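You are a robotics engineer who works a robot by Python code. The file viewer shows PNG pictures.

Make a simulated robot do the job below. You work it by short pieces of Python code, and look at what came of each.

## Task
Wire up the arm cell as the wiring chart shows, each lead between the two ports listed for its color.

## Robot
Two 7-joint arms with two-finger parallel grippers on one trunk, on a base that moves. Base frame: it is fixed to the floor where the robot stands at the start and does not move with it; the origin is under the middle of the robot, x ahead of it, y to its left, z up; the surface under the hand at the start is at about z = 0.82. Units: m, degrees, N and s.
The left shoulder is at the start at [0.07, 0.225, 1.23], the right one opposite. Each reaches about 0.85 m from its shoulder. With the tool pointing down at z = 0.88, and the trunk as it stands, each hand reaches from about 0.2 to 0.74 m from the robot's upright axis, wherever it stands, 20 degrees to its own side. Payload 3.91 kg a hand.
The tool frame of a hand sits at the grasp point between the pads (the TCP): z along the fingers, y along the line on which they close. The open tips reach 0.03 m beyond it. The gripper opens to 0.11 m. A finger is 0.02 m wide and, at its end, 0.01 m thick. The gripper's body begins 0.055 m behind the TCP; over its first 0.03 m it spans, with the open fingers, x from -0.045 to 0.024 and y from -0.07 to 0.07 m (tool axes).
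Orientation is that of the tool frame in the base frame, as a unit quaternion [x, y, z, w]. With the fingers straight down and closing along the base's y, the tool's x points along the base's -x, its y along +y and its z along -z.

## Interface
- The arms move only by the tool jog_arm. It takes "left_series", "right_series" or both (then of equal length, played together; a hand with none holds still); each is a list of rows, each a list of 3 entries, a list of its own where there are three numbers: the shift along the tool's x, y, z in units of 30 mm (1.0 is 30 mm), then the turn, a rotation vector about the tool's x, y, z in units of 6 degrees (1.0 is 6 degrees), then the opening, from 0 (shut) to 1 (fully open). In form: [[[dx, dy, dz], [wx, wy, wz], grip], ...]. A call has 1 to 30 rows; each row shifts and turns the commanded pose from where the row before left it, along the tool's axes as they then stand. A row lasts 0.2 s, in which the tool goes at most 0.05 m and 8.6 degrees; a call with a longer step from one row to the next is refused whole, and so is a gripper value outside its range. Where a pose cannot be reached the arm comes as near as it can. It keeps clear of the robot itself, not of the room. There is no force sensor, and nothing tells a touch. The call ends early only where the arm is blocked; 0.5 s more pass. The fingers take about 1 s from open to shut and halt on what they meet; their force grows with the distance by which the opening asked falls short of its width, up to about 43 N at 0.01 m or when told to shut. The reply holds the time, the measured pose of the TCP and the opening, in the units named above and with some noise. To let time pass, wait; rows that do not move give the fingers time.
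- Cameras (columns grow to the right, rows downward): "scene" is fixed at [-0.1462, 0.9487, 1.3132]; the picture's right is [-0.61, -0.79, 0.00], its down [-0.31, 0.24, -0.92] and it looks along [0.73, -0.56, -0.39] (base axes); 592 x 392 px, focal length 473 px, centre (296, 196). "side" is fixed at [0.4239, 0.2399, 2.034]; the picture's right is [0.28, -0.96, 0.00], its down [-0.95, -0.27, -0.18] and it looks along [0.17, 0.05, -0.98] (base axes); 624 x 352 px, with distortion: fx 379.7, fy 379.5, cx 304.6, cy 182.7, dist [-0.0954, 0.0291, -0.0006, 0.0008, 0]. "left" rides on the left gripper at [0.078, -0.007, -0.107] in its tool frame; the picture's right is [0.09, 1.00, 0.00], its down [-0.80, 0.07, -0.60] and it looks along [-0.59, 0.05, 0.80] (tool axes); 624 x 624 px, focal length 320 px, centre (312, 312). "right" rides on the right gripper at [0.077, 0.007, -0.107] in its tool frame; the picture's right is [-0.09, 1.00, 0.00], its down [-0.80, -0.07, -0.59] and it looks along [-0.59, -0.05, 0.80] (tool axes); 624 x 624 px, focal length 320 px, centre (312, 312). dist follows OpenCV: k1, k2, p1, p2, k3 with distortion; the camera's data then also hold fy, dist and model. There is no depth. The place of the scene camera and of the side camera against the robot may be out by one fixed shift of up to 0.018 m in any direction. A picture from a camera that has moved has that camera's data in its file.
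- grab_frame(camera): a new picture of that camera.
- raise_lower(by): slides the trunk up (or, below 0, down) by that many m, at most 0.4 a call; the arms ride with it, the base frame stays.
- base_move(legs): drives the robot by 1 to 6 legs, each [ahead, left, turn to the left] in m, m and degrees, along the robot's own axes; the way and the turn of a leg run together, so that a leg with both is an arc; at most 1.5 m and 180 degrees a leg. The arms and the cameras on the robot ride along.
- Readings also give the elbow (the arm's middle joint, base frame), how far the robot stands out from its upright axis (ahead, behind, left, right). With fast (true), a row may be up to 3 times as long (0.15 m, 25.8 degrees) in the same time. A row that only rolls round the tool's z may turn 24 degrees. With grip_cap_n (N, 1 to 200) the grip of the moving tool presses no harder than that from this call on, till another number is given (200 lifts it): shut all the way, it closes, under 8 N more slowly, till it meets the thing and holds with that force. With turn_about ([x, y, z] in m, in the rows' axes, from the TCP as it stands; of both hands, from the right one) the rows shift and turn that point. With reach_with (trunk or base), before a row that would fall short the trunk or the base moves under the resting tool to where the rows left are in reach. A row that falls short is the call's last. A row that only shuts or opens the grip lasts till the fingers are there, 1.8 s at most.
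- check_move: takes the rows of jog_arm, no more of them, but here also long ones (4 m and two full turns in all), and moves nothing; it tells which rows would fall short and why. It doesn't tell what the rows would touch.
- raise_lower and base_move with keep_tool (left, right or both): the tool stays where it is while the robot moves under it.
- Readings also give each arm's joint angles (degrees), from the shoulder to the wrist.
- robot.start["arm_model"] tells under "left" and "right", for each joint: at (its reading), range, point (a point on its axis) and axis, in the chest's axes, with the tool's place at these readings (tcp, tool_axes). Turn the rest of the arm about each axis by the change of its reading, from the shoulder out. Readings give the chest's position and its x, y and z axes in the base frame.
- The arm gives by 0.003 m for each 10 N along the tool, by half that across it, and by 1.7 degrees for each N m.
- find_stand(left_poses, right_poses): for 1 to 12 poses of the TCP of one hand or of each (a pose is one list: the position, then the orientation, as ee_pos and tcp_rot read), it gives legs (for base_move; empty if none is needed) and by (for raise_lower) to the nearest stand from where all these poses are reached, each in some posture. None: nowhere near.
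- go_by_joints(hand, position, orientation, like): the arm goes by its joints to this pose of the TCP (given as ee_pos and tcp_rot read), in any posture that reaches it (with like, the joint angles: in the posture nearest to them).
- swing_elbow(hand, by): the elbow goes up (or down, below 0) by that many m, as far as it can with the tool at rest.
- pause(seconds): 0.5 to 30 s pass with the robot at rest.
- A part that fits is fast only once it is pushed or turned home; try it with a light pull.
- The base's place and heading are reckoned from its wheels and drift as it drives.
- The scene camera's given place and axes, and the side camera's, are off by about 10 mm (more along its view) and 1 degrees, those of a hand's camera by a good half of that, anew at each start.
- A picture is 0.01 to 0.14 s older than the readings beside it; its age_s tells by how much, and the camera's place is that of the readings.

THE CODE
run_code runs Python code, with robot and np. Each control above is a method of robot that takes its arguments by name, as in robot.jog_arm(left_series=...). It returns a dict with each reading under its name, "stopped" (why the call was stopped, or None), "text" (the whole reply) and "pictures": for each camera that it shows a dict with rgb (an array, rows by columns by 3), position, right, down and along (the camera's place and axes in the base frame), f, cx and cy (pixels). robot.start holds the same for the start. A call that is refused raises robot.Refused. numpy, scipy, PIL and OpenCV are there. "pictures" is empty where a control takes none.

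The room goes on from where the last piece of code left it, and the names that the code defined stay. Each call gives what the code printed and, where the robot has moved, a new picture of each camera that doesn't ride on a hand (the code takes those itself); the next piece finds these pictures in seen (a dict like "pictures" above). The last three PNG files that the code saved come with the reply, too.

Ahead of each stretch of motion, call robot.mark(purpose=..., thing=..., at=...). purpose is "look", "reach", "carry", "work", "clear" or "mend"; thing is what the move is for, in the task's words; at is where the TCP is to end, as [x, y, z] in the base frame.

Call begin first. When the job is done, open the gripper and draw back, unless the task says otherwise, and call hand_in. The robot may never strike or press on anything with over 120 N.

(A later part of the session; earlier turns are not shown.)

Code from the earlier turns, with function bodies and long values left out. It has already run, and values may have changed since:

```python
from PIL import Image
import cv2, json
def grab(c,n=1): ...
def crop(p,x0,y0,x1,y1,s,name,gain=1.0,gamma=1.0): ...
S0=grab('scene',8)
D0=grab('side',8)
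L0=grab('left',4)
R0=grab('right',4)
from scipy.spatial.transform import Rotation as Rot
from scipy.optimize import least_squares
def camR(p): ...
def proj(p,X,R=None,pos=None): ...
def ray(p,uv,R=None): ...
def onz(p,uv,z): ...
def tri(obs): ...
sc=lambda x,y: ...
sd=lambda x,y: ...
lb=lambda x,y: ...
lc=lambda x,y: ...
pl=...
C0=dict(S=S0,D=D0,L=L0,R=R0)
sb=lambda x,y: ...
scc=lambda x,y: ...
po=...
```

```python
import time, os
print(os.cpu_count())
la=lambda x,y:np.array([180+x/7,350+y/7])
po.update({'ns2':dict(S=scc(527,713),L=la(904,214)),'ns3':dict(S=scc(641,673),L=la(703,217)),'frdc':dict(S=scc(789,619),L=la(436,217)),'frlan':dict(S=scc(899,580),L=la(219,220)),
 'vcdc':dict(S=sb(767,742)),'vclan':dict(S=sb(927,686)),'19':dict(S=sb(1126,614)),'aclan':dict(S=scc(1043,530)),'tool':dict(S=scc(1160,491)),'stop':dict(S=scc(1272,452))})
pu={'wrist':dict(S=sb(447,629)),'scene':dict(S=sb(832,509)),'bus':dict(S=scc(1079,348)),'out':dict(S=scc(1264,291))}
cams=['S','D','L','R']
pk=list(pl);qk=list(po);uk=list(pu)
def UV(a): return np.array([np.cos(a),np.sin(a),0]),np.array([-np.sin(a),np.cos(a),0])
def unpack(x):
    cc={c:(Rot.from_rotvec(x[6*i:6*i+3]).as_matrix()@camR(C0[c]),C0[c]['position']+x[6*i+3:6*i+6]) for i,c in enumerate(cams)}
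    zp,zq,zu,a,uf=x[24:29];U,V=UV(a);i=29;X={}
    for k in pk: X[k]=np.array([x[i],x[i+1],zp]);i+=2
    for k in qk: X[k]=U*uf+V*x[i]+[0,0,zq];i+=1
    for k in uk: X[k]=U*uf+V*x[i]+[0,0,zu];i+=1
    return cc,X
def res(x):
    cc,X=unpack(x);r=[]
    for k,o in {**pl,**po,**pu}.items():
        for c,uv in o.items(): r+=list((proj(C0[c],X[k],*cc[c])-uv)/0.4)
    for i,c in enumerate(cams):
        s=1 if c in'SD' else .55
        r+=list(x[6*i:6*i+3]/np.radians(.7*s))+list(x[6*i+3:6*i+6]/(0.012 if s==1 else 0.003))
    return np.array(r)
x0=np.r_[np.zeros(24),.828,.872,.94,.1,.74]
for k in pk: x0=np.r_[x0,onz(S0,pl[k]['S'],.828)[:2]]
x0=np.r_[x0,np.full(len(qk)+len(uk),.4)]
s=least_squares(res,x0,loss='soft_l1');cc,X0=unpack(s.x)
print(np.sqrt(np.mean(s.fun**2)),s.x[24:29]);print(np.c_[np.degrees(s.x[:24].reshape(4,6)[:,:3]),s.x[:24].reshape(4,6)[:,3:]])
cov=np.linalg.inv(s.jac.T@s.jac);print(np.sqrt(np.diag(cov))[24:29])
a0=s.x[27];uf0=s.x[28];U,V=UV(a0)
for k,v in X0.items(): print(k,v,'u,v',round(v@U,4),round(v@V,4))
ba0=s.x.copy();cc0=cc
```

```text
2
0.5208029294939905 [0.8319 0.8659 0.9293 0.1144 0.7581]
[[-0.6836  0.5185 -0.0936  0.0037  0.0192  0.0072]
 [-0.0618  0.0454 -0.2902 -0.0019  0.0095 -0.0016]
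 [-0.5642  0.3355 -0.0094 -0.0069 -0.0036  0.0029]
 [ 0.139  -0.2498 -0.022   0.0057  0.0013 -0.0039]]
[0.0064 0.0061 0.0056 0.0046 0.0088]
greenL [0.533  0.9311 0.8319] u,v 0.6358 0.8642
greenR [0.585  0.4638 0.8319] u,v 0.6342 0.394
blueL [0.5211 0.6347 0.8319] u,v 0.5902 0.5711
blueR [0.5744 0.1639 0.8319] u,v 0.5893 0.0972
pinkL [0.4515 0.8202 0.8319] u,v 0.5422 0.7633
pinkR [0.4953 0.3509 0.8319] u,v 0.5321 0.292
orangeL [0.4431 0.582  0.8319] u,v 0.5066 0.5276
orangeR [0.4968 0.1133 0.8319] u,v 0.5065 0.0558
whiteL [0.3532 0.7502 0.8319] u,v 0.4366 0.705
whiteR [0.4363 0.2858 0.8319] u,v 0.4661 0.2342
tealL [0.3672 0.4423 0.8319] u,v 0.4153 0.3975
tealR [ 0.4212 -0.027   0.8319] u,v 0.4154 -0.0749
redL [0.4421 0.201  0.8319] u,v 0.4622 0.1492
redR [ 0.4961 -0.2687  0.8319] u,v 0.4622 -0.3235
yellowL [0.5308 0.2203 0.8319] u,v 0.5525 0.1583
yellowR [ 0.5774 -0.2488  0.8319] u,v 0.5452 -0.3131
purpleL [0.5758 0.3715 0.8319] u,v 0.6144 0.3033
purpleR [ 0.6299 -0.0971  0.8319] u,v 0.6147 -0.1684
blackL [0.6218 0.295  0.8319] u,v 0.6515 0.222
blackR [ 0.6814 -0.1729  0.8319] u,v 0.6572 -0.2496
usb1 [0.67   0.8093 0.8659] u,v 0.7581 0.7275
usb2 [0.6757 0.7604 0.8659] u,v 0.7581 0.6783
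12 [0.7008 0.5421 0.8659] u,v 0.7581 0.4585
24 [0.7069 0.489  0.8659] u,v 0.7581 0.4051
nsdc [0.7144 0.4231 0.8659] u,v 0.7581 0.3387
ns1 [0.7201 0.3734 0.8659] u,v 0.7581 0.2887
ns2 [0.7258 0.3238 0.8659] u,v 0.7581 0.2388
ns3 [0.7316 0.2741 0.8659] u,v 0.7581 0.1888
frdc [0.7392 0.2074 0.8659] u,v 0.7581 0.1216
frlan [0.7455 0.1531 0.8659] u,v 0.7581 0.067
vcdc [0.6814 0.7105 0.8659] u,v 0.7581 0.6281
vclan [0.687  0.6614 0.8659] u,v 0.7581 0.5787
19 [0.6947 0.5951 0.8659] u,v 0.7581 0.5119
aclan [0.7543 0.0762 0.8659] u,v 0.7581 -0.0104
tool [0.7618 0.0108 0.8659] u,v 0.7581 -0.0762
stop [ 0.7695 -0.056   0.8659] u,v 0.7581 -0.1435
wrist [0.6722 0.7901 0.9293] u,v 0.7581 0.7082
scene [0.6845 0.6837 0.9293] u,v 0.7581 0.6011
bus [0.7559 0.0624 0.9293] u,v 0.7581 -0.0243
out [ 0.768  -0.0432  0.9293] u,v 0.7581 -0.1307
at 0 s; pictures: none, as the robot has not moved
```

```python
AM=robot.start['arm_model']
def rodr(a,t):
    K=np.array([[0,-a[2],a[1]],[a[2],0,-a[0]],[-a[1],a[0],0]]);return np.eye(3)+np.sin(t)*K+(1-np.cos(t))*K@K
MD={}
for h in('left','right'):
    m=AM[h];ax=np.array(m['axis']);ax/=np.linalg.norm(ax,axis=1)[:,None]
    u,_,vt=np.linalg.svd(np.array(m['tool_axes']).T)
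    MD[h]=dict(at=np.array(m['at']),rng=np.array(m['range']),pt=np.array(m['point']),ax=ax,tcp=np.array(m['tcp']),R=u@vt)
def fk(h,q):
    m=MD[h];R=np.eye(3);t=np.zeros(3);pts=[];axs=[]
    for i in range(7):
        pts.append(R@m['pt'][i]+t);axs.append(R@m['ax'][i])
        Ri=rodr(m['ax'][i],np.radians(q[i]-m['at'][i]));t=R@(m['pt'][i]-Ri@m['pt'][i])+t;R=R@Ri
    return R@m['tcp']+t,R@m['R'],np.array(pts),np.array(axs)
def ik(h,p,R,q0,it=60,center=0.0):
    m=MD[h];q=np.array(q0,float);lo,hi=m['rng'].T
    for _ in range(it):
        pp,RR,pts,axs=fk(h,q)
        e=np.r_[p-pp,0.25*Rot.from_matrix(R@RR.T).as_rotvec()]
        J=np.r_[np.cross(axs,pp-pts).T,0.25*axs.T]
        free=np.ones(7,bool)
        for k in range(3):
            Jf=J*free;Ji=Jf.T@np.linalg.inv(Jf@Jf.T+1e-4*np.eye(6));dq=Ji@e
            if center:
                s=(q-(lo+hi)/2)/((hi-lo)/2);dq+=(np.eye(7)-Ji@Jf)@(-center*s**5*free)
            bad=((q<=lo+1e-6)&(dq<0))|((q>=hi-1e-6)&(dq>0))
            if not bad.any():break
            free&=~bad
        dq=np.degrees(dq);n=np.abs(dq).max()
        q=np.clip(q+dq*min(1,12/max(n,1e-9)),lo,hi)
        if np.linalg.norm(e)<2e-4 and n<0.05:break
    pp,RR,pts,_=fk(h,q)
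    return q,np.linalg.norm(np.r_[p-pp,0.25*Rot.from_matrix(R@RR.T).as_rotvec()]),pts
RD=np.diag([-1.,1,-1])
def Rtool(yaw,tilt,roll=0):
    # yaw (rad): heading of the plug axis; tilt (deg): fingers lean forward; roll (deg) about plug axis
    return Rot.from_euler('z',yaw).as_matrix()@Rot.from_euler('x',roll,degrees=True).as_matrix()@Rot.from_euler('y',-tilt,degrees=True).as_matrix()@RD
print(Rtool(0,30))
rs=np.random.RandomState(0)
def sols(h,p,R,n=14):
    out=[];lo,hi=MD[h]['rng'].T
    for i in range(n):
        q,e,pts=ik(h,p,R,lo+(hi-lo)*(.1+.8*rs.rand(7)),it=80,center=.3)
        if e<1e-3 and not any(np.abs(q-o[0]).max()<15 for o in out): out.append((q,np.min(np.minimum(q-lo,hi-q)),pts[3]))
    return sorted(out,key=lambda o:-o[1])
t=time.time()
for tilt in(30,42):
  for nm,p,yaw in[('pickfar',[.63,.23,.845],90),('picknear',[.42,.23,.845],90),('ins0',[.71,.05,.885],0),('ins2',[.71,.25,.885],0)]:
    print(tilt,nm)
    for o in sols('left',np.array(p)-[0,0,1.2],Rtool(np.radians(yaw),tilt)): print('   ',o[0].round(0),round(o[1]),o[2].round(2))
print(time.time()-t)
```

```text
[[-0.866  0.     0.5  ]
 [ 0.     1.     0.   ]
 [-0.5    0.    -0.866]]
30 pickfar
    [  46.    9.  -35.   56.    7. -104.  102.] 11 [ 0.29  0.26 -0.2 ]
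    [  47.    8.  -40.   54.   23. -104.   88.] 11 [ 0.3   0.25 -0.19]
    [ 79. -22.  95.  29.  73.  33.  -9.] 1 [ 0.35  0.13 -0.05]
30 picknear
    [ 105.   18. -135.  103.  -78.    1. -100.] 6 [0.35 0.3  0.06]
30 ins0
    [ 65.   6. -54.  47. -55. -50.  95.] 29 [ 0.34  0.24 -0.11]
    [ 57.   4. -40.  51. -46. -62.  78.] 27 [ 0.33  0.23 -0.15]
    [ 44.  -5. -24.  59.  -6. -74.  29.] 18 [ 0.29  0.19 -0.2 ]
30 ins2
    [ 44.  16. -10.  62. -47. -66.  51.] 37 [ 0.28  0.3  -0.2 ]
    [ 51.  24. -27.  58. -57. -54.  71.] 27 [ 0.29  0.34 -0.16]
    [ 38.  -2.   5.  68.  11. -75. -16.] 21 [ 0.27  0.21 -0.22]
42 pickfar
    [  51.    7.  -54.   47.   26. -105.   91.] 10 [ 0.31  0.25 -0.18]
    [ 78. -20. 106.  20.  67.  56.  -7.] 3 [ 0.35  0.14 -0.06]
42 picknear
    [ 104.    4. -141.   97.  -81.    7.  -95.] 3 [0.36 0.23 0.06]
42 ins0
    [ 51.  11. -48.  65. -28. -59.  73.] 34 [ 0.3   0.27 -0.18]
    [ 41.   4. -35.  67.  -6. -64.  41.] 27 [ 0.28  0.23 -0.22]
42 ins2
    [ 37.  25. -21.  73. -37. -53.  55.] 47 [ 0.25  0.34 -0.21]
    [ 46.  33. -38.  72. -41. -45.  73.] 43 [ 0.26  0.38 -0.17]
    [ 32.  14.  -7.  74. -25. -60.  32.] 37 [ 0.24  0.29 -0.24]
9.731808185577393
at 0 s; pictures: none, as the robot has not moved
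```

```python
from scipy.optimize import minimize
def best(h,p,R,seeds):
    lo,hi=MD[h]['rng'].T;b=None
    for q0 in seeds:
        q,e,pts=ik(h,p,R,q0,it=50,center=.5)
        if e<1.5e-3:
            mg=np.min(np.minimum(q-lo,hi-q))
            if b is None or mg>b[1]: b=(q,mg,pts)
    return b
t=time.time()
seeds=[[46,9,-40,56,15,-100,95]]
for tilt in(25,35):
 for cz in(1.23,1.33,1.13):
  print('tilt',tilt,'chest',cz)
  for x in(.35,.42,.5,.57,.65):
    row=[]
    for y in(.1,.23,.35,.48):
        b=best('left',np.array([x,y,.845-cz]),Rtool(np.pi/2,tilt),seeds)
        row.append('%-36s'%(None if b is None else str(b[0].round().astype(int).tolist()).replace(' ','')+' %d'%b[1]))
    print(x,*row)
print(time.time()-t)
```

```text
tilt 25 chest 1.23
0.35 None                                 None                                 [-16,34,-10,122,20,-107,90] 8        [-18,24,15,113,19,-97,64] 17        
0.42 None                                 [8,25,-31,109,9,-115,109] 0          [-2,30,-13,109,15,-107,89] 7         [-4,27,8,101,16,-99,68] 16          
0.5 [29,7,-44,82,9,-115,116] 0           [22,21,-34,91,17,-112,99] 3          [15,26,-18,92,16,-106,86] 9          [13,27,-1,85,16,-97,69] 18          
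0.57 [41,0,-47,61,27,-108,97] 6           [33,14,-36,73,22,-107,91] 8          [29,21,-23,74,22,-101,79] 13         [29,25,-8,65,22,-92,64] 23          
0.65 [58,-12,-34,23,8,-91,108] 10         [50,1,-33,39,33,-93,77] 21           [48,10,-24,41,31,-89,67] 26          [53,19,-14,30,14,-79,70] 28         
tilt 25 chest 1.33
0.35 [15,20,-65,95,32,-110,118] 5         [1,33,-47,105,33,-102,104] 13        [-14,32,-21,106,36,-92,82] 22        [-16,19,8,98,31,-82,56] 33          
0.42 [20,13,-59,83,33,-107,109] 8         [9,25,-43,93,32,-101,98] 13          [-1,27,-22,94,33,-93,80] 22          [-3,22,3,86,27,-83,61] 31           
0.5 [29,2,-53,63,38,-100,96] 14          [21,16,-40,75,36,-97,87] 17          [14,20,-23,76,34,-90,74] 24          [14,21,-3,69,25,-81,63] 33          
0.57 [39,-8,-42,40,28,-90,97] 15          [32,5,-35,52,38,-89,78] 26           [29,13,-21,55,34,-84,69] 31          [32,19,-7,46,21,-75,66] 40          
0.65 None                                 None                                 None                                 None                                
tilt 25 chest 1.13
0.35 None                                 None                                 None                                 [-11,22,24,123,4,-113,67] 2         
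0.42 None                                 None                                 None                                 [2,27,15,111,4,-113,70] 2           
0.5 None                                 None                                 None                                 [18,29,4,94,5,-110,72] 4            
0.57 None                                 None                                 [33,23,-17,84,8,-114,85] 1           [33,29,-6,76,10,-105,70] 9          
0.65 [60,-8,-40,40,25,-108,91] 7          [52,8,-34,56,20,-109,85] 5           [50,17,-25,57,19,-105,76] 10         [53,23,-16,46,21,-94,61] 20         
tilt 35 chest 1.23
0.35 None                                 None                                 [-9,47,-26,120,22,-110,102] 5        [-22,40,1,114,28,-97,75] 18         
0.42 None                                 None                                 [4,39,-28,108,17,-110,99] 5          [-5,38,-6,102,22,-98,77] 17         
0.5 None                                 [28,24,-46,88,16,-115,106] 0         [20,33,-32,91,18,-107,93] 7          [14,35,-15,85,23,-96,74] 18         
0.57 [45,-1,-56,54,27,-111,101] 4         [38,16,-48,69,22,-109,97] 6          [33,25,-37,72,25,-102,84] 12         [30,29,-22,65,29,-91,67] 23         
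0.65 None                                 [53,0,-43,32,31,-94,83] 21           [50,10,-35,36,36,-88,69] 26          [52,19,-25,30,19,-78,73] 27         
tilt 35 chest 1.33
0.35 [20,17,-70,90,21,-115,130] 0         [12,36,-62,101,30,-108,115] 6        [-4,43,-41,103,36,-97,97] 17         [-17,33,-8,97,40,-82,67] 32         
0.42 [27,11,-68,77,30,-112,116] 3         [18,28,-57,89,30,-106,107] 8         [7,35,-39,91,35,-97,91] 18           [-2,31,-13,85,36,-83,68] 31         
0.5 [34,0,-63,55,38,-104,101] 11         [27,18,-54,70,36,-101,94] 13         [20,25,-39,72,38,-93,80] 22          [16,26,-17,67,35,-80,66] 34         
0.57 [44,-11,-50,29,20,-91,109] 11        [37,4,-47,44,42,-90,82] 24           [33,13,-35,49,41,-84,72] 31          [33,20,-19,43,30,-73,67] 41         
0.65 None                                 None                                 None                                 None                                
tilt 35 chest 1.13
0.35 None                                 None                                 None                                 [-18,33,18,125,4,-110,79] 5         
0.42 None                                 None                                 None                                 [-2,37,6,112,6,-111,79] 4           
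0.5 None                                 None                                 None                                 [16,37,-6,95,8,-109,79] 6           
0.57 None                                 None                                 [36,28,-29,83,9,-114,91] 0           [33,34,-17,77,12,-104,76] 10        
0.65 [63,-11,-47,32,20,-108,97] 7         [55,9,-45,52,21,-110,88] 4           [52,19,-37,56,21,-105,79] 10         [53,25,-28,47,26,-94,63] 21         
5.325040340423584
at 0 s; pictures: none, as the robot has not moved
```

```python
def camc(p,c):
    q=dict(p);R,pos=cc0[c];q.update(position=pos,right=R[:,0],down=R[:,1],along=R[:,2]);return q
Sc,Dc,Lc,Rc=[camc(C0[c],c) for c in cams]
def uv_(X): X=np.asarray(X);return np.array([X@U,X@V,X[2]])
print('edge',[uv_(onz(Lc,np.array(t),.825)) for t in[(2,131),(312,123),(620,114)]])
print('feet',uv_(onz(Lc,np.array((525,110)),0)),uv_(onz(Lc,np.array((130,123)),0)),uv_(onz(Rc,np.array((235,150)),0)),uv_(onz(Rc,np.array((200,158)),0)),uv_(onz(Dc,np.array((118,262)),0)),uv_(onz(Sc,sc(1456,1143),0)))
print('base',tri([(Lc,np.array((231,52))),(Rc,np.array((350,54)))]),tri([(Lc,np.array((166,39))),(Rc,np.array((303,57)))]))
print('tablecorner',uv_(onz(Dc,np.array((67,236)),.825)),uv_(onz(Dc,np.array((500,305)),.825)))
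for o in sols('right',np.array([.57,-.23,.845-1.3]),Rtool(-np.pi/2,30)): print('   ',o[0].round(0),round(o[1]),o[2].round(2))
for cz in(1.28,1.31):
  print('chest',cz)
  for x in(.63,.66,.69):
    row=[]
    for y in(-.02,.08,.2,.35):
        b=best('left',np.array([x,y,.885-cz]),Rtool(0,30),[[44,10,-20,62,-30,-60,51]])
        row.append('%-36s'%(None if b is None else str(b[0].round().astype(int).tolist()).replace(' ','')+' %d'%b[1]))
    print(x,*row)
  for x in (.45,.52,.58,.62):
    b=best('left',np.array([x,.225,.852-cz]),Rtool(np.pi/2,30),seeds);print('pick',x,None if b is None else (b[0].round(),round(b[1])))
    b=best('left',np.array([x,.21,.93-cz]),Rtool(np.pi/2,30),seeds);print('hover',x,None if b is None else (b[0].round(),round(b[1])))
crop(S0,330,0,592,150,6,'a.png',gamma=.6)
```

```text
edge [array([ 0.3737, -0.1079,  0.825 ]), array([0.3746, 0.2534, 0.825 ]), array([0.3744, 0.5963, 0.825 ])]
feet [0.433  0.9414 0.    ] [ 0.4372 -0.3742  0.    ] [ 0.444  -0.3589  0.    ] [ 0.4435 -0.4829  0.    ] [0.2289 1.1799 0.    ] [ 0.4373 -0.4928  0.    ]
base (array([0.2673, 0.0647, 0.1594]), [[0.1, 1.6], [0.0, -1.7]]) (array([ 0.2651, -0.0494,  0.3049]), [[0.4, 3.4], [-0.2, -3.6]])
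tablecorner [0.3683 0.9733 0.825 ] [ 0.3773 -0.4358  0.825 ]
    [ 37.   6. -46.  50.  55. -95.  67.] 20 [ 0.26 -0.24 -0.23]
    [ 35.   9. -44.  57.  36. -97.  84.] 18 [ 0.25 -0.26 -0.24]
    [ 34.  11. -41.  60.  20. -97.  98.] 18 [ 0.24 -0.27 -0.24]
    [  74.    3. -117.   34.  -79.  -11. -142.] 5 [ 0.35 -0.22 -0.09]
chest 1.28
0.63 [43,3,-49,63,-31,-67,77] 25          [35,13,-37,74,-36,-66,70] 36         [27,21,-20,79,-42,-62,61] 41         [24,26,-1,73,-50,-55,48] 34         
0.66 [49,0,-50,53,-31,-61,76] 22          [41,11,-39,65,-35,-62,70] 34         [33,20,-24,70,-41,-59,60] 42         [31,25,-5,64,-46,-53,45] 37         
0.69 [54,-4,-50,40,-29,-56,72] 18         [47,9,-41,55,-34,-57,69] 31          [40,18,-27,61,-39,-56,59] 41         [38,24,-9,54,-42,-51,41] 41         
pick 0.45 (array([  18.,   26.,  -45.,   95.,   22., -111.,  105.]), 4)
hover 0.45 None
pick 0.52 (array([  27.,   19.,  -45.,   78.,   25., -106.,   97.]), 9)
hover 0.52 None
pick 0.58 (array([  37.,   10.,  -44.,   59.,   35., -100.,   85.]), 15)
hover 0.58 (array([  39.,   13.,  -42.,   71.,   19., -112.,   96.]), 3)
pick 0.62 (array([ 45.,   2., -40.,  41.,  37., -92.,  79.]), 23)
hover 0.62 (array([  46.,    8.,  -43.,   57.,   26., -107.,   88.]), 8)
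chest 1.31
0.63 [43,3,-52,59,-26,-62,75] 25          [35,14,-41,70,-31,-62,69] 36         [27,22,-26,75,-37,-58,61] 45         [24,27,-6,69,-44,-51,46] 39         
0.66 [48,-1,-53,48,-27,-57,74] 21         [41,11,-43,61,-31,-58,68] 34         [34,20,-28,67,-36,-55,59] 43         [31,26,-9,60,-41,-49,43] 42         
0.69 [53,-7,-50,34,-23,-52,68] 16         [47,8,-44,50,-30,-53,67] 30          [40,18,-31,57,-34,-51,57] 40         [38,24,-12,50,-38,-46,39] 45        
pick 0.45 (array([  18.,   25.,  -48.,   90.,   26., -106.,  103.]), 9)
hover 0.45 None
pick 0.52 (array([  27.,   17.,  -47.,   72.,   32., -102.,   92.]), 13)
hover 0.52 (array([  29.,   19.,  -43.,   85.,   18., -114.,  102.]), 1)
pick 0.58 (array([ 37.,   6., -43.,  51.,  40., -94.,  80.]), 21)
hover 0.58 (array([  38.,   12.,  -43.,   67.,   23., -108.,   94.]), 7)
pick 0.62 (array([ 45.,  -0., -37.,  35.,  29., -86.,  86.]), 23)
hover 0.62 (array([  46.,    6.,  -44.,   51.,   33., -102.,   83.]), 13)
at 0 s; pictures: a.png
```

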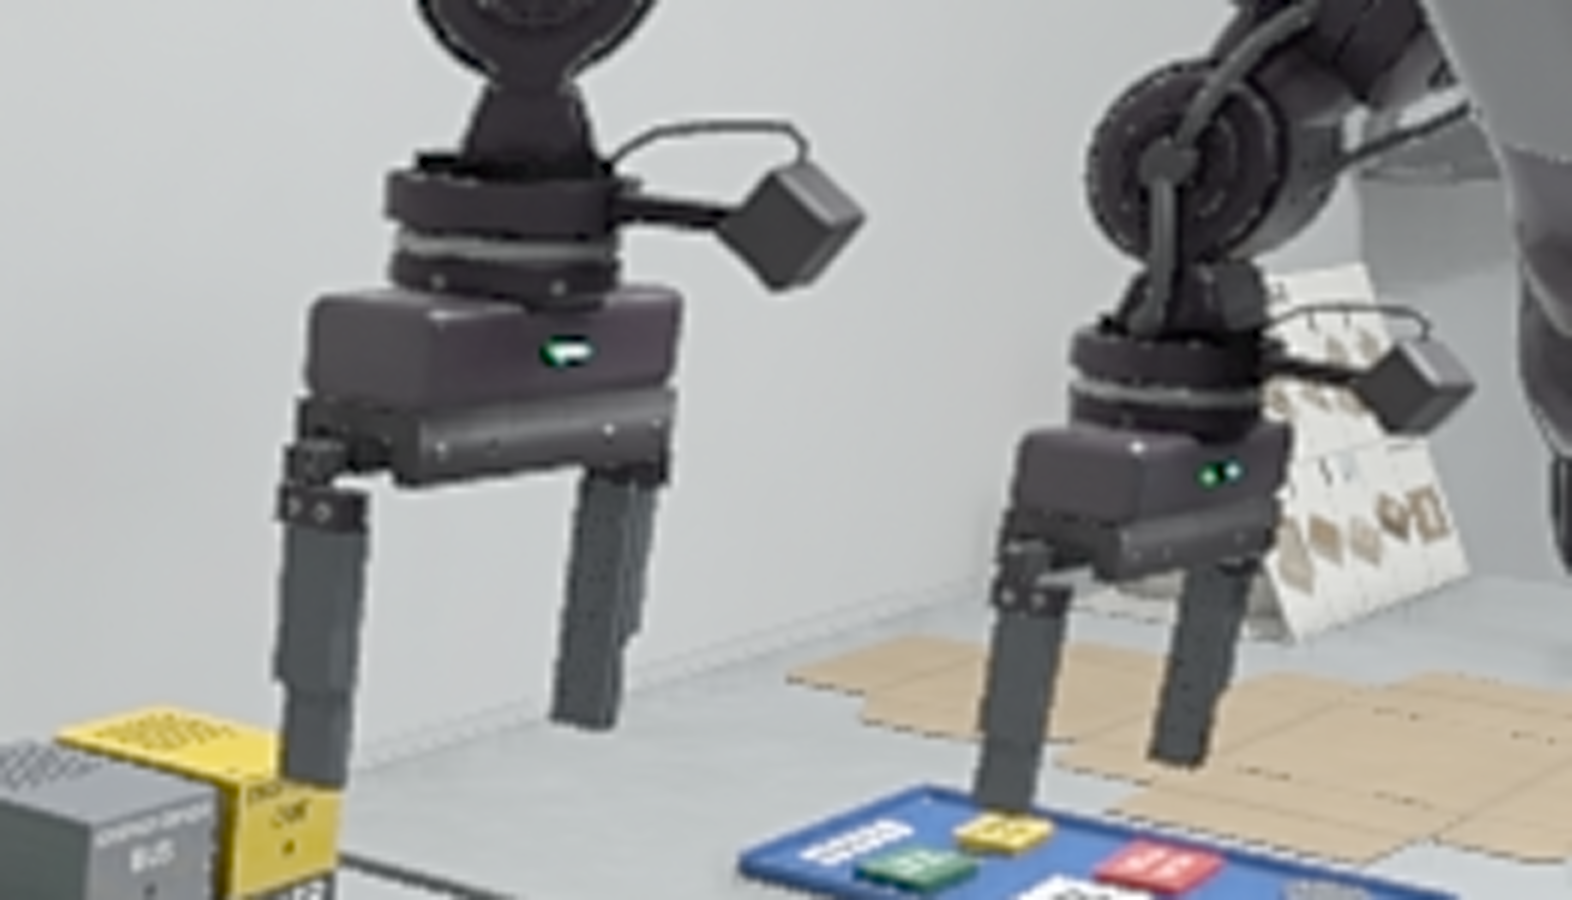

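```python
ST={'r':{k:v for k,v in robot.start.items() if k not in('pictures','text','arm_model')}}
def upd(r):
    ST['r']={k:v for k,v in r.items() if k not in('pictures','text')};return r
def pose(h,r=None):
    r=r or ST['r'];return np.array(r[h+'_ee_pos']),Rot.from_quat(r[h+'_tcp_rot']).as_matrix()
def basepose(r=None):
    r=r or ST['r'];b=r['robot x, y, heading'];return np.array([b[0],b[1],np.radians(b[2])])
def leg_to(x,y,th):
    b=basepose();c,s_=np.cos(b[2]),np.sin(b[2]);d=np.array([x-b[0],y-b[1]]);d=np.array([c*d[0]+s_*d[1],-s_*d[0]+c*d[1]]);t=th-b[2]
    A=np.sin(t)/t if abs(t)>1e-6 else 1;B=(1-np.cos(t))/t if abs(t)>1e-6 else 0
    d=np.linalg.solve([[A,-B],[B,A]],d);return [float(d[0]),float(d[1]),float(np.degrees(t))]
cz=1.32
for h,sg in(('left',1),('right',-1)):
  for (x,y,z,yaw,tilt) in[(.54,.22,1.05,60,12),(.55,.22,1.03,75,12)]:
    R=Rtool(sg*np.radians(yaw),tilt);p=np.array([x,sg*y,z-cz])
    b=best(h,p,R,[[35,10,-40,65,20,-100,90]]);print(h,b[0].round(),b[1])
    q0=np.array(ST['r'][h+'_joint angles'])
    for t in np.linspace(0,1,7):
        pp,RR,pts,_=fk(h,q0+(b[0]-q0)*t);print('   ',(pp+[0,0,cz]).round(2),RR[:,2].round(2),(pts[3]+[0,0,cz]).round(2))
```

```text
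Traceback (most recent call last):
  File "code9", line 17, in <module>
    b=best(h,p,R,[[35,10,-40,65,20,-100,90]]);print(h,b[0].round(),b[1])
                                                      ~^^^
TypeError: 'NoneType' object is not subscriptable
at 0 s; pictures: none, as the robot has not moved
```

```python
for z in(1.05,1.0,.95):
  for yaw,tilt in[(0,20),(30,10),(60,5),(90,0),(90,10),(90,20)]:
    o=[]
    for x,y in[(.55,.22),(.6,.24)]:
      b=best('left',np.array([x,y,z-cz]),Rtool(np.radians(yaw),tilt),[[35,10,-40,65,20,-100,90],[44,10,-20,62,-30,-60,51]])
      o.append(None if b is None else (b[0].round().astype(int).tolist(),round(b[1])))
    print(z,yaw,tilt,*o)
```

```text
1.05 0 20 ([18, 4, -6, 106, 14, -105, -8], 10) ([26, 0, 2, 95, 1, -101, -3], 14)
1.05 30 10 ([25, 6, -10, 98, 9, -115, 28], 0) ([33, 5, -6, 86, 6, -110, 27], 5)
1.05 60 5 None ([37, 5, -6, 80, 8, -115, 55], 0)
1.05 90 0 None None
1.05 90 10 None None
1.05 90 20 None None
1.0 0 20 ([13, 0, 0, 104, -1, -97, 1], 18) ([22, -1, 5, 91, -12, -94, 6], 21)
1.0 30 10 ([21, 6, -9, 96, 8, -108, 30], 7) ([29, 4, -3, 83, -2, -104, 34], 11)
1.0 60 5 ([25, 5, -9, 91, 10, -113, 57], 2) ([33, 4, -6, 77, 7, -108, 56], 7)
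1.0 90 0 ([26, 4, -7, 88, 15, -115, 81], 0) ([35, 3, -4, 74, 15, -110, 77], 5)
1.0 90 10 ([27, 8, -14, 88, 9, -115, 91], 0) ([36, 8, -15, 74, 15, -110, 84], 5)
1.0 90 20 None ([39, 12, -26, 73, 15, -111, 89], 4)
0.95 0 20 ([11, 0, 4, 98, -21, -89, 17], 23) ([23, 4, 7, 83, -46, -85, 38], 27)
0.95 30 10 ([17, 4, -5, 91, -3, -100, 37], 15) ([27, 4, -4, 78, -2, -97, 34], 18)
0.95 60 5 ([22, 4, -8, 86, 9, -106, 58], 9) ([31, 3, -3, 73, -1, -101, 62], 14)
0.95 90 0 ([23, 3, -7, 84, 19, -108, 78], 7) ([33, 2, -4, 69, 17, -103, 75], 12)
0.95 90 10 ([25, 9, -18, 83, 17, -108, 86], 7) ([34, 7, -16, 69, 20, -103, 80], 12)
0.95 90 20 ([28, 14, -29, 82, 17, -110, 93], 5) ([37, 11, -28, 67, 22, -104, 85], 11)
at 0 s; pictures: none, as the robot has not moved
```

```python
cz=1.33;G0={}
for h,sg in(('left',1),('right',-1)):
    x,y,z,yaw,tilt=(.585,.225,.975,88,15)
    R=Rtool(sg*np.radians(yaw),tilt);p=np.array([x,sg*y,z-cz])
    b=best(h,p,R,[[35,10,-30,65,20,-100,90]]);print(h,b[0].round(),b[1]);G0[h]=(p+[0.004,0,cz],R,b[0])
    q0=np.array(ST['r'][h+'_joint angles'])
    for t in np.linspace(0,1,9):
        pp,RR,pts,_=fk(h,q0+(b[0]-q0)*t);print('   ',(pp+[0,0,cz]).round(2),RR[:,2].round(2),(pts[3]+[0,0,cz]).round(2))
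```

```text
left [  33.   10.  -23.   75.   19. -107.   84.] 7.558685090842445
    [0.38 0.3  1.24] [ 0.01  0.   -1.  ] [0.12 0.44 1.53]
    [0.47 0.34 1.25] [ 0.42 -0.14 -0.9 ] [0.09 0.49 1.47]
    [0.55 0.4  1.27] [ 0.74 -0.14 -0.65] [0.08 0.52 1.39]
    [0.6  0.47 1.27] [ 0.91  0.04 -0.42] [0.09 0.52 1.31]
    [0.62 0.52 1.23] [ 0.9   0.29 -0.33] [0.11 0.51 1.24]
    [0.63 0.54 1.15] [ 0.76  0.5  -0.42] [0.14 0.47 1.17]
    [0.63 0.49 1.06] [ 0.54  0.56 -0.63] [0.17 0.41 1.12]
    [0.62 0.38 1.  ] [ 0.29  0.46 -0.84] [0.21 0.34 1.1 ]
    [0.59 0.23 0.97] [ 0.01  0.26 -0.97] [0.24 0.27 1.09]
right [  33.   10.  -24.   75.   19. -108.   84.] 7.436686697150876
    [ 0.37 -0.05  1.18] [ 0.  0. -1.] [ 0.28 -0.32  1.52]
    [0.39 0.08 1.19] [ 0.14  0.39 -0.91] [ 0.31 -0.31  1.48]
    [0.43 0.18 1.26] [ 0.26  0.72 -0.64] [ 0.34 -0.3   1.42]
    [0.48 0.21 1.34] [ 0.45  0.84 -0.3 ] [ 0.36 -0.29  1.37]
    [0.57 0.18 1.39] [ 0.72  0.69 -0.06] [ 0.36 -0.29  1.31]
    [0.66 0.08 1.37] [ 0.93  0.34 -0.09] [ 0.35 -0.28  1.24]
    [ 0.72 -0.04  1.27] [ 0.92 -0.04 -0.38] [ 0.33 -0.28  1.19]
    [ 0.69 -0.15  1.12] [ 0.58 -0.28 -0.76] [ 0.29 -0.27  1.14]
    [ 0.59 -0.23  0.97] [ 0.01 -0.26 -0.97] [ 0.24 -0.27  1.09]
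at 0 s; pictures: none, as the robot has not moved
```

```python
robot.mark(purpose='reach',thing='black lead',at=[0.59,0.225,0.975])
r=upd(robot.raise_lower(by=0.10));print(r['text'])
L1=grab('left',3);R1=grab('right',3)
p,R,q=G0['left']
r=upd(robot.go_by_joints(hand='left',position=p.tolist(),orientation=Rot.from_matrix(R).as_quat().tolist(),like=q.tolist()));print(r['text'])
```

```text
clock: 1.8
left_ee_pos: [0.3873, 0.3068, 1.2353]
left_tcp_rot: [0.0, 1.0, -0.001, -0.002]
left_width: 0.1101
left_joint angles: [-9.6, 130.8, 25.6, 121.6, -75.5, 39.7, 139.8]
left_elbow: [0.123, 0.4452, 1.5281]
right_ee_pos: [0.3735, -0.0423, 1.1741]
right_tcp_rot: [-0.001, 1.0, -0.001, -0.001]
right_width: 0.11
right_joint angles: [133.7, 20.8, -112.9, 119.7, -64.3, 32.2, -172.0]
right_elbow: [0.2867, -0.3148, 1.5228]
trunk travel left (down, up): [-0.825, 0.115]
robot x, y, heading: [-0.0007, -0.0016, -0.1]
stands out: [0.44, 0.265, 0.529, 0.381]
chest position: [0.005, 0.0008, 1.3293]
chest axes: [[1.0, 0.0, -0.0037], [0.0, 1.0, -0.0013], [0.0037, 0.0013, 1.0]]
clock: 7.7
left_ee_pos: [0.5894, 0.2248, 0.9748]
left_tcp_rot: [-0.688, 0.714, 0.09, 0.093]
left_width: 0.1101
left_joint angles: [32.5, 9.8, -22.8, 76.6, 17.3, -108.3, 85.7]
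left_elbow: [0.2461, 0.2696, 1.0857]
right_ee_pos: [0.3737, -0.0417, 1.174]
right_tcp_rot: [-0.001, 1.0, -0.001, -0.001]
right_width: 0.11
right_joint angles: [133.9, 21.0, -112.7, 119.9, -64.4, 32.3, -171.9]
right_elbow: [0.2826, -0.3124, 1.5226]
trunk travel left (down, up): [-0.825, 0.115]
robot x, y, heading: [-0.0007, -0.0016, -0.1]
stands out: [0.66, 0.265, 0.338, 0.383]
chest position: [0.0055, 0.0013, 1.3292]
chest axes: [[1.0, 0.0, -0.0042], [0.0, 1.0, -0.0003], [0.0042, 0.0003, 1.0]]
at 8 s; pictures: scene, side
```

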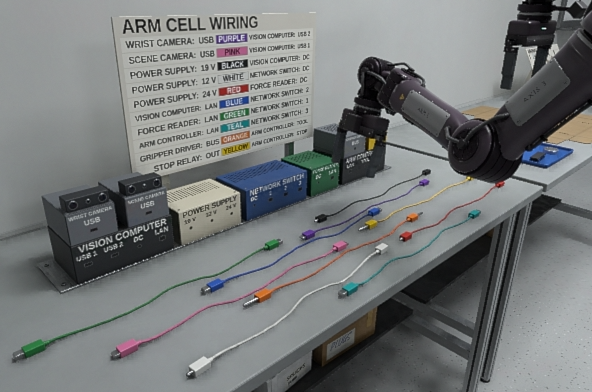

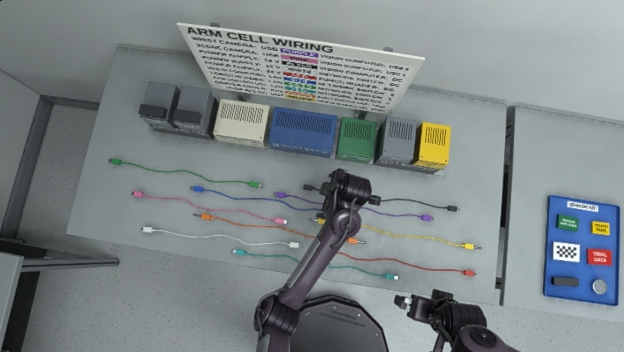

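```python
robot.mark(purpose='reach',thing='black lead',at=[0.59,-0.225,0.975])
p,R,q=G0['right']
r=upd(robot.go_by_joints(hand='right',position=p.tolist(),orientation=Rot.from_matrix(R).as_quat().tolist(),like=q.tolist()));print(r['text'])
def snap(cams_=('left','right'),n=4):
    """averaged pictures and readings, robot at rest"""
    out={};reads=[]
    for c in cams_:
        acc=0;ps=[]
        for i in range(n):
            r=robot.grab_frame(camera=c);p=r['pictures'][c];acc=acc+p['rgb'].astype(np.float32);ps.append(p);reads.append(r)
        q={k:v for k,v in p.items() if k!='rgb'}
        for k in('position','right','down','along'): q[k]=np.mean([x[k] for x in ps],0)
        q['avg']=acc/n;out[c]=q
    out['all']=[{k:v for k,v in r.items() if k not in('pictures','text')} for r in reads]
    return out
s1=snap(n=6)
for r in s1['all']: print(r)
crop(s1['left'],0,0,624,624,2,'a.png');crop(s1['right'],0,0,624,624,2,'b.png')
```

```text
clock: 14.3
left_ee_pos: [0.5894, 0.2247, 0.9746]
left_tcp_rot: [-0.688, 0.714, 0.091, 0.093]
left_width: 0.1101
left_joint angles: [32.7, 10.2, -24.0, 76.3, 20.3, -108.4, 83.6]
left_elbow: [0.2429, 0.2686, 1.0937]
right_ee_pos: [0.5892, -0.2248, 0.9761]
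right_tcp_rot: [0.688, 0.713, -0.093, 0.096]
right_width: 0.11
right_joint angles: [32.9, 10.4, -24.6, 76.2, 21.0, -108.4, 83.3]
right_elbow: [0.2468, -0.2711, 1.0941]
trunk travel left (down, up): [-0.825, 0.115]
robot x, y, heading: [-0.0007, -0.0016, -0.1]
stands out: [0.66, 0.265, 0.34, 0.342]
chest position: [0.0064, 0.0006, 1.3302]
chest axes: [[1.0, 0.0, -0.0047], [0.0, 1.0, 0.0], [0.0047, 0.0, 1.0]]
{'stopped': None, 'taken': ''}
{'stopped': None, 'taken': ''}
{'stopped': None, 'taken': ''}
{'stopped': None, 'taken': ''}
{'stopped': None, 'taken': ''}
{'stopped': None, 'taken': ''}
{'stopped': None, 'taken': ''}
{'stopped': None, 'taken': ''}
{'stopped': None, 'taken': ''}
{'stopped': None, 'taken': ''}
{'stopped': None, 'taken': ''}
{'stopped': None, 'taken': ''}
at 14 s; pictures: scene, side, a.png, b.png
```

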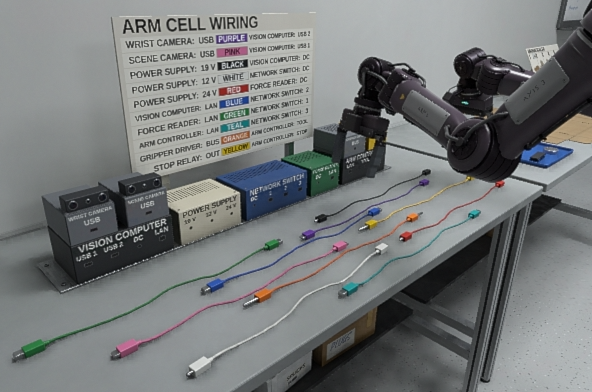

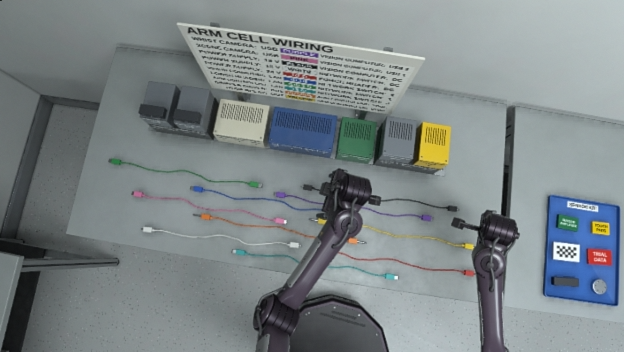

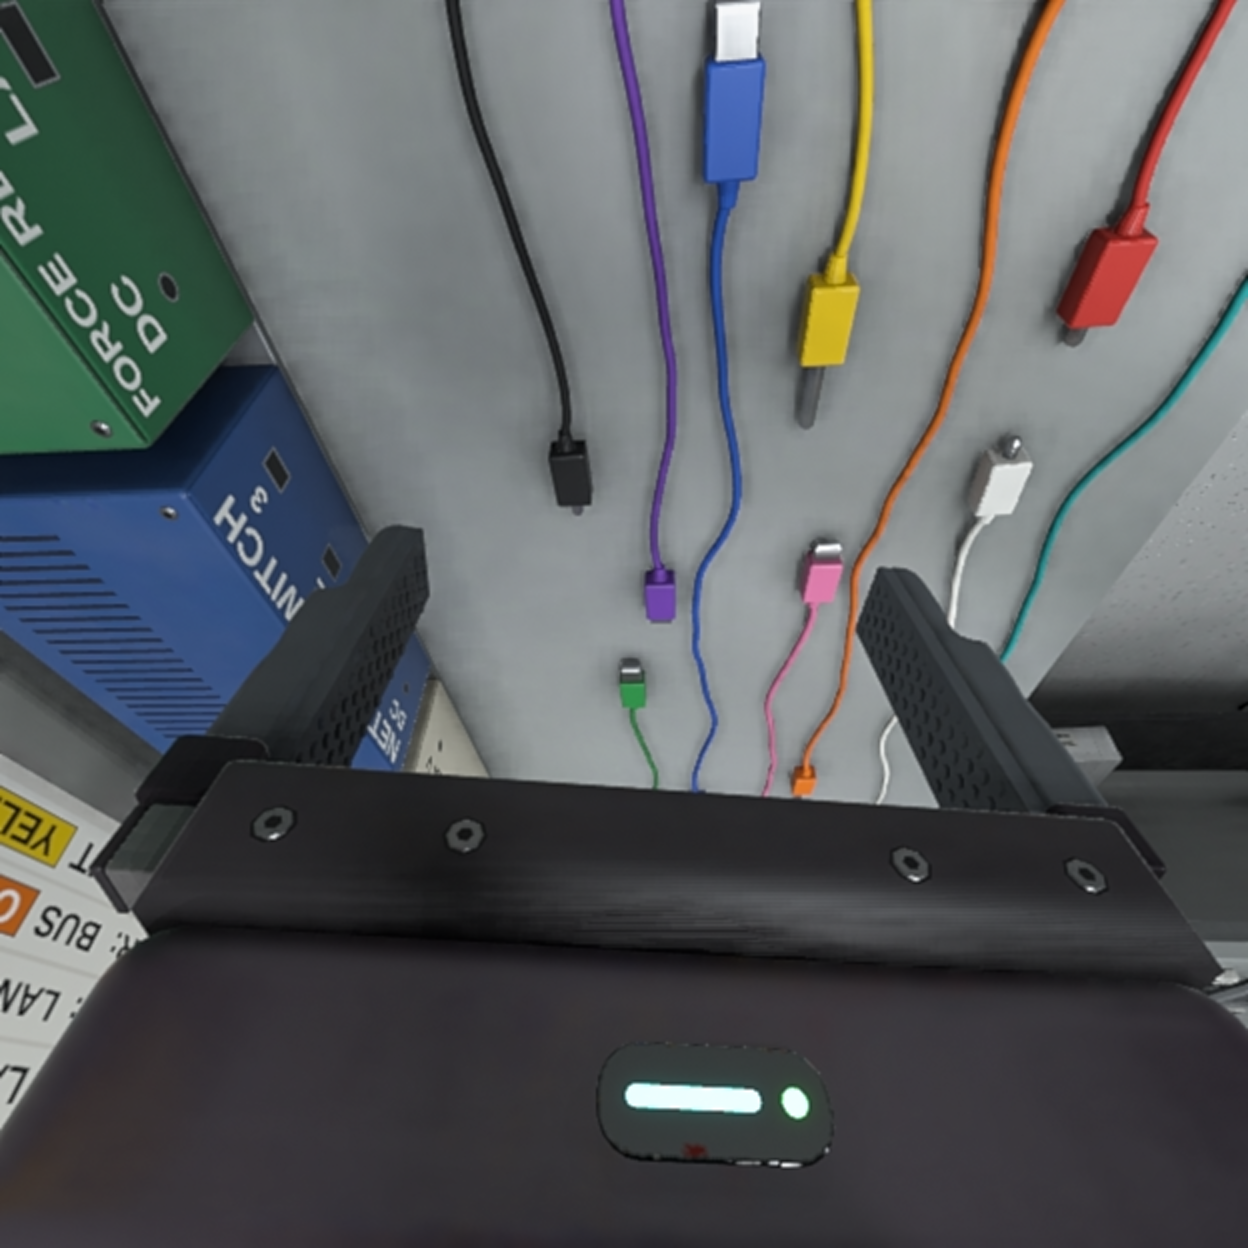

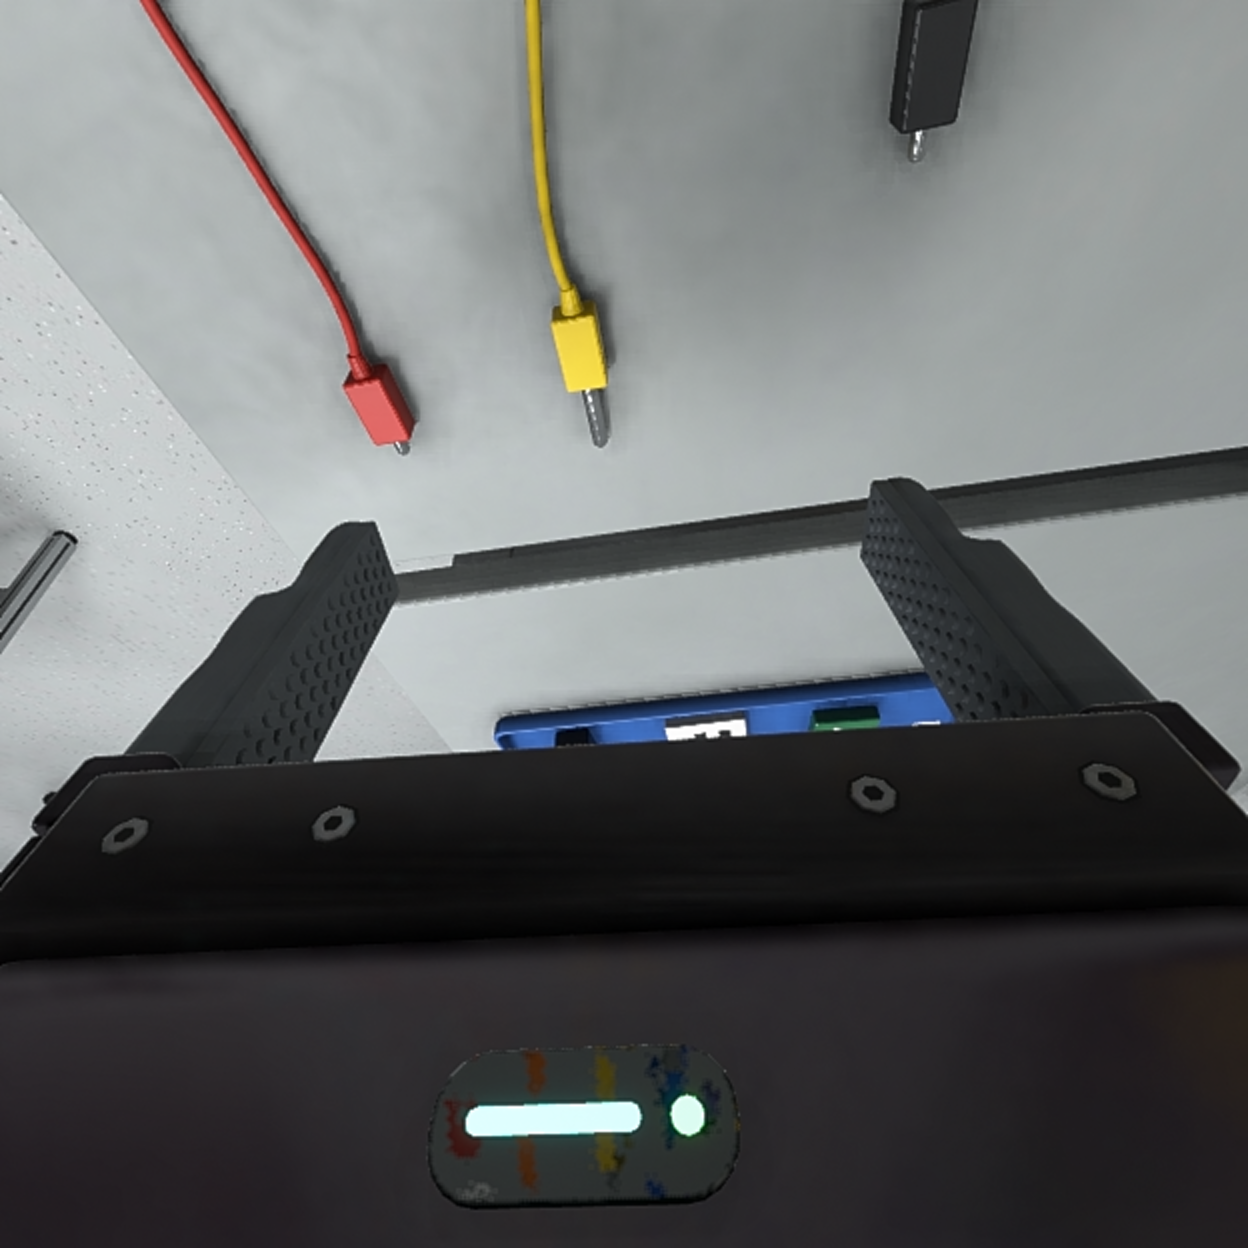

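```python
for i in range(5):
    p=robot.grab_frame(camera='left')['pictures']['left'];print(p['position'],p['along'],p['right'])
B1=U*0.06+V*(-0.014)
robot.mark(purpose='reach',thing='black lead',at=(U*.65+V*.21+[0,0,.975]).tolist())
r=upd(robot.base_move(legs=[leg_to(B1[0],B1[1],a0)]));print(B1,np.degrees(a0));print(r['text'])
s2=snap(('left','right','scene','side'),n=4)
crop(s2['left'],0,0,624,400,2,'a.png');crop(s2['right'],0,0,624,400,2,'b.png')
```

```text
[0.5926 0.1219 1.0597] [-0.0256  0.7814 -0.6234] [-0.9987 -0.0487 -0.0199]
[0.5926 0.1219 1.0597] [-0.0256  0.7814 -0.6234] [-0.9987 -0.0487 -0.0199]
[0.5926 0.1219 1.0597] [-0.0256  0.7814 -0.6234] [-0.9987 -0.0487 -0.0199]
[0.5926 0.1219 1.0597] [-0.0256  0.7814 -0.6234] [-0.9987 -0.0487 -0.0199]
[0.5926 0.1219 1.0597] [-0.0256  0.7814 -0.6234] [-0.9987 -0.0487 -0.0199]
[ 0.0612 -0.0071  0.    ] 6.556787339627326
clock: 16.0
left_ee_pos: [0.6216, 0.2861, 0.9746]
left_tcp_rot: [0.729, -0.672, -0.096, -0.087]
left_width: 0.1101
left_joint angles: [32.6, 10.3, -24.0, 76.5, 20.3, -108.4, 83.6]
left_elbow: [0.2756, 0.2935, 1.0913]
right_ee_pos: [0.6748, -0.16, 0.9758]
right_tcp_rot: [0.645, 0.753, -0.085, 0.098]
right_width: 0.11
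right_joint angles: [32.7, 10.4, -24.2, 76.5, 21.0, -108.5, 83.0]
right_elbow: [0.3394, -0.244, 1.0927]
trunk travel left (down, up): [-0.825, 0.115]
robot x, y, heading: [0.0647, -0.0023, 6.4]
stands out: [0.66, 0.265, 0.34, 0.341]
chest position: [0.0691, -0.0041, 1.3309]
chest axes: [[0.9931, 0.117, -0.0052], [-0.117, 0.9931, -0.0001], [0.0051, 0.0007, 1.0]]
at 16 s; pictures: scene, side, a.png, b.png
```

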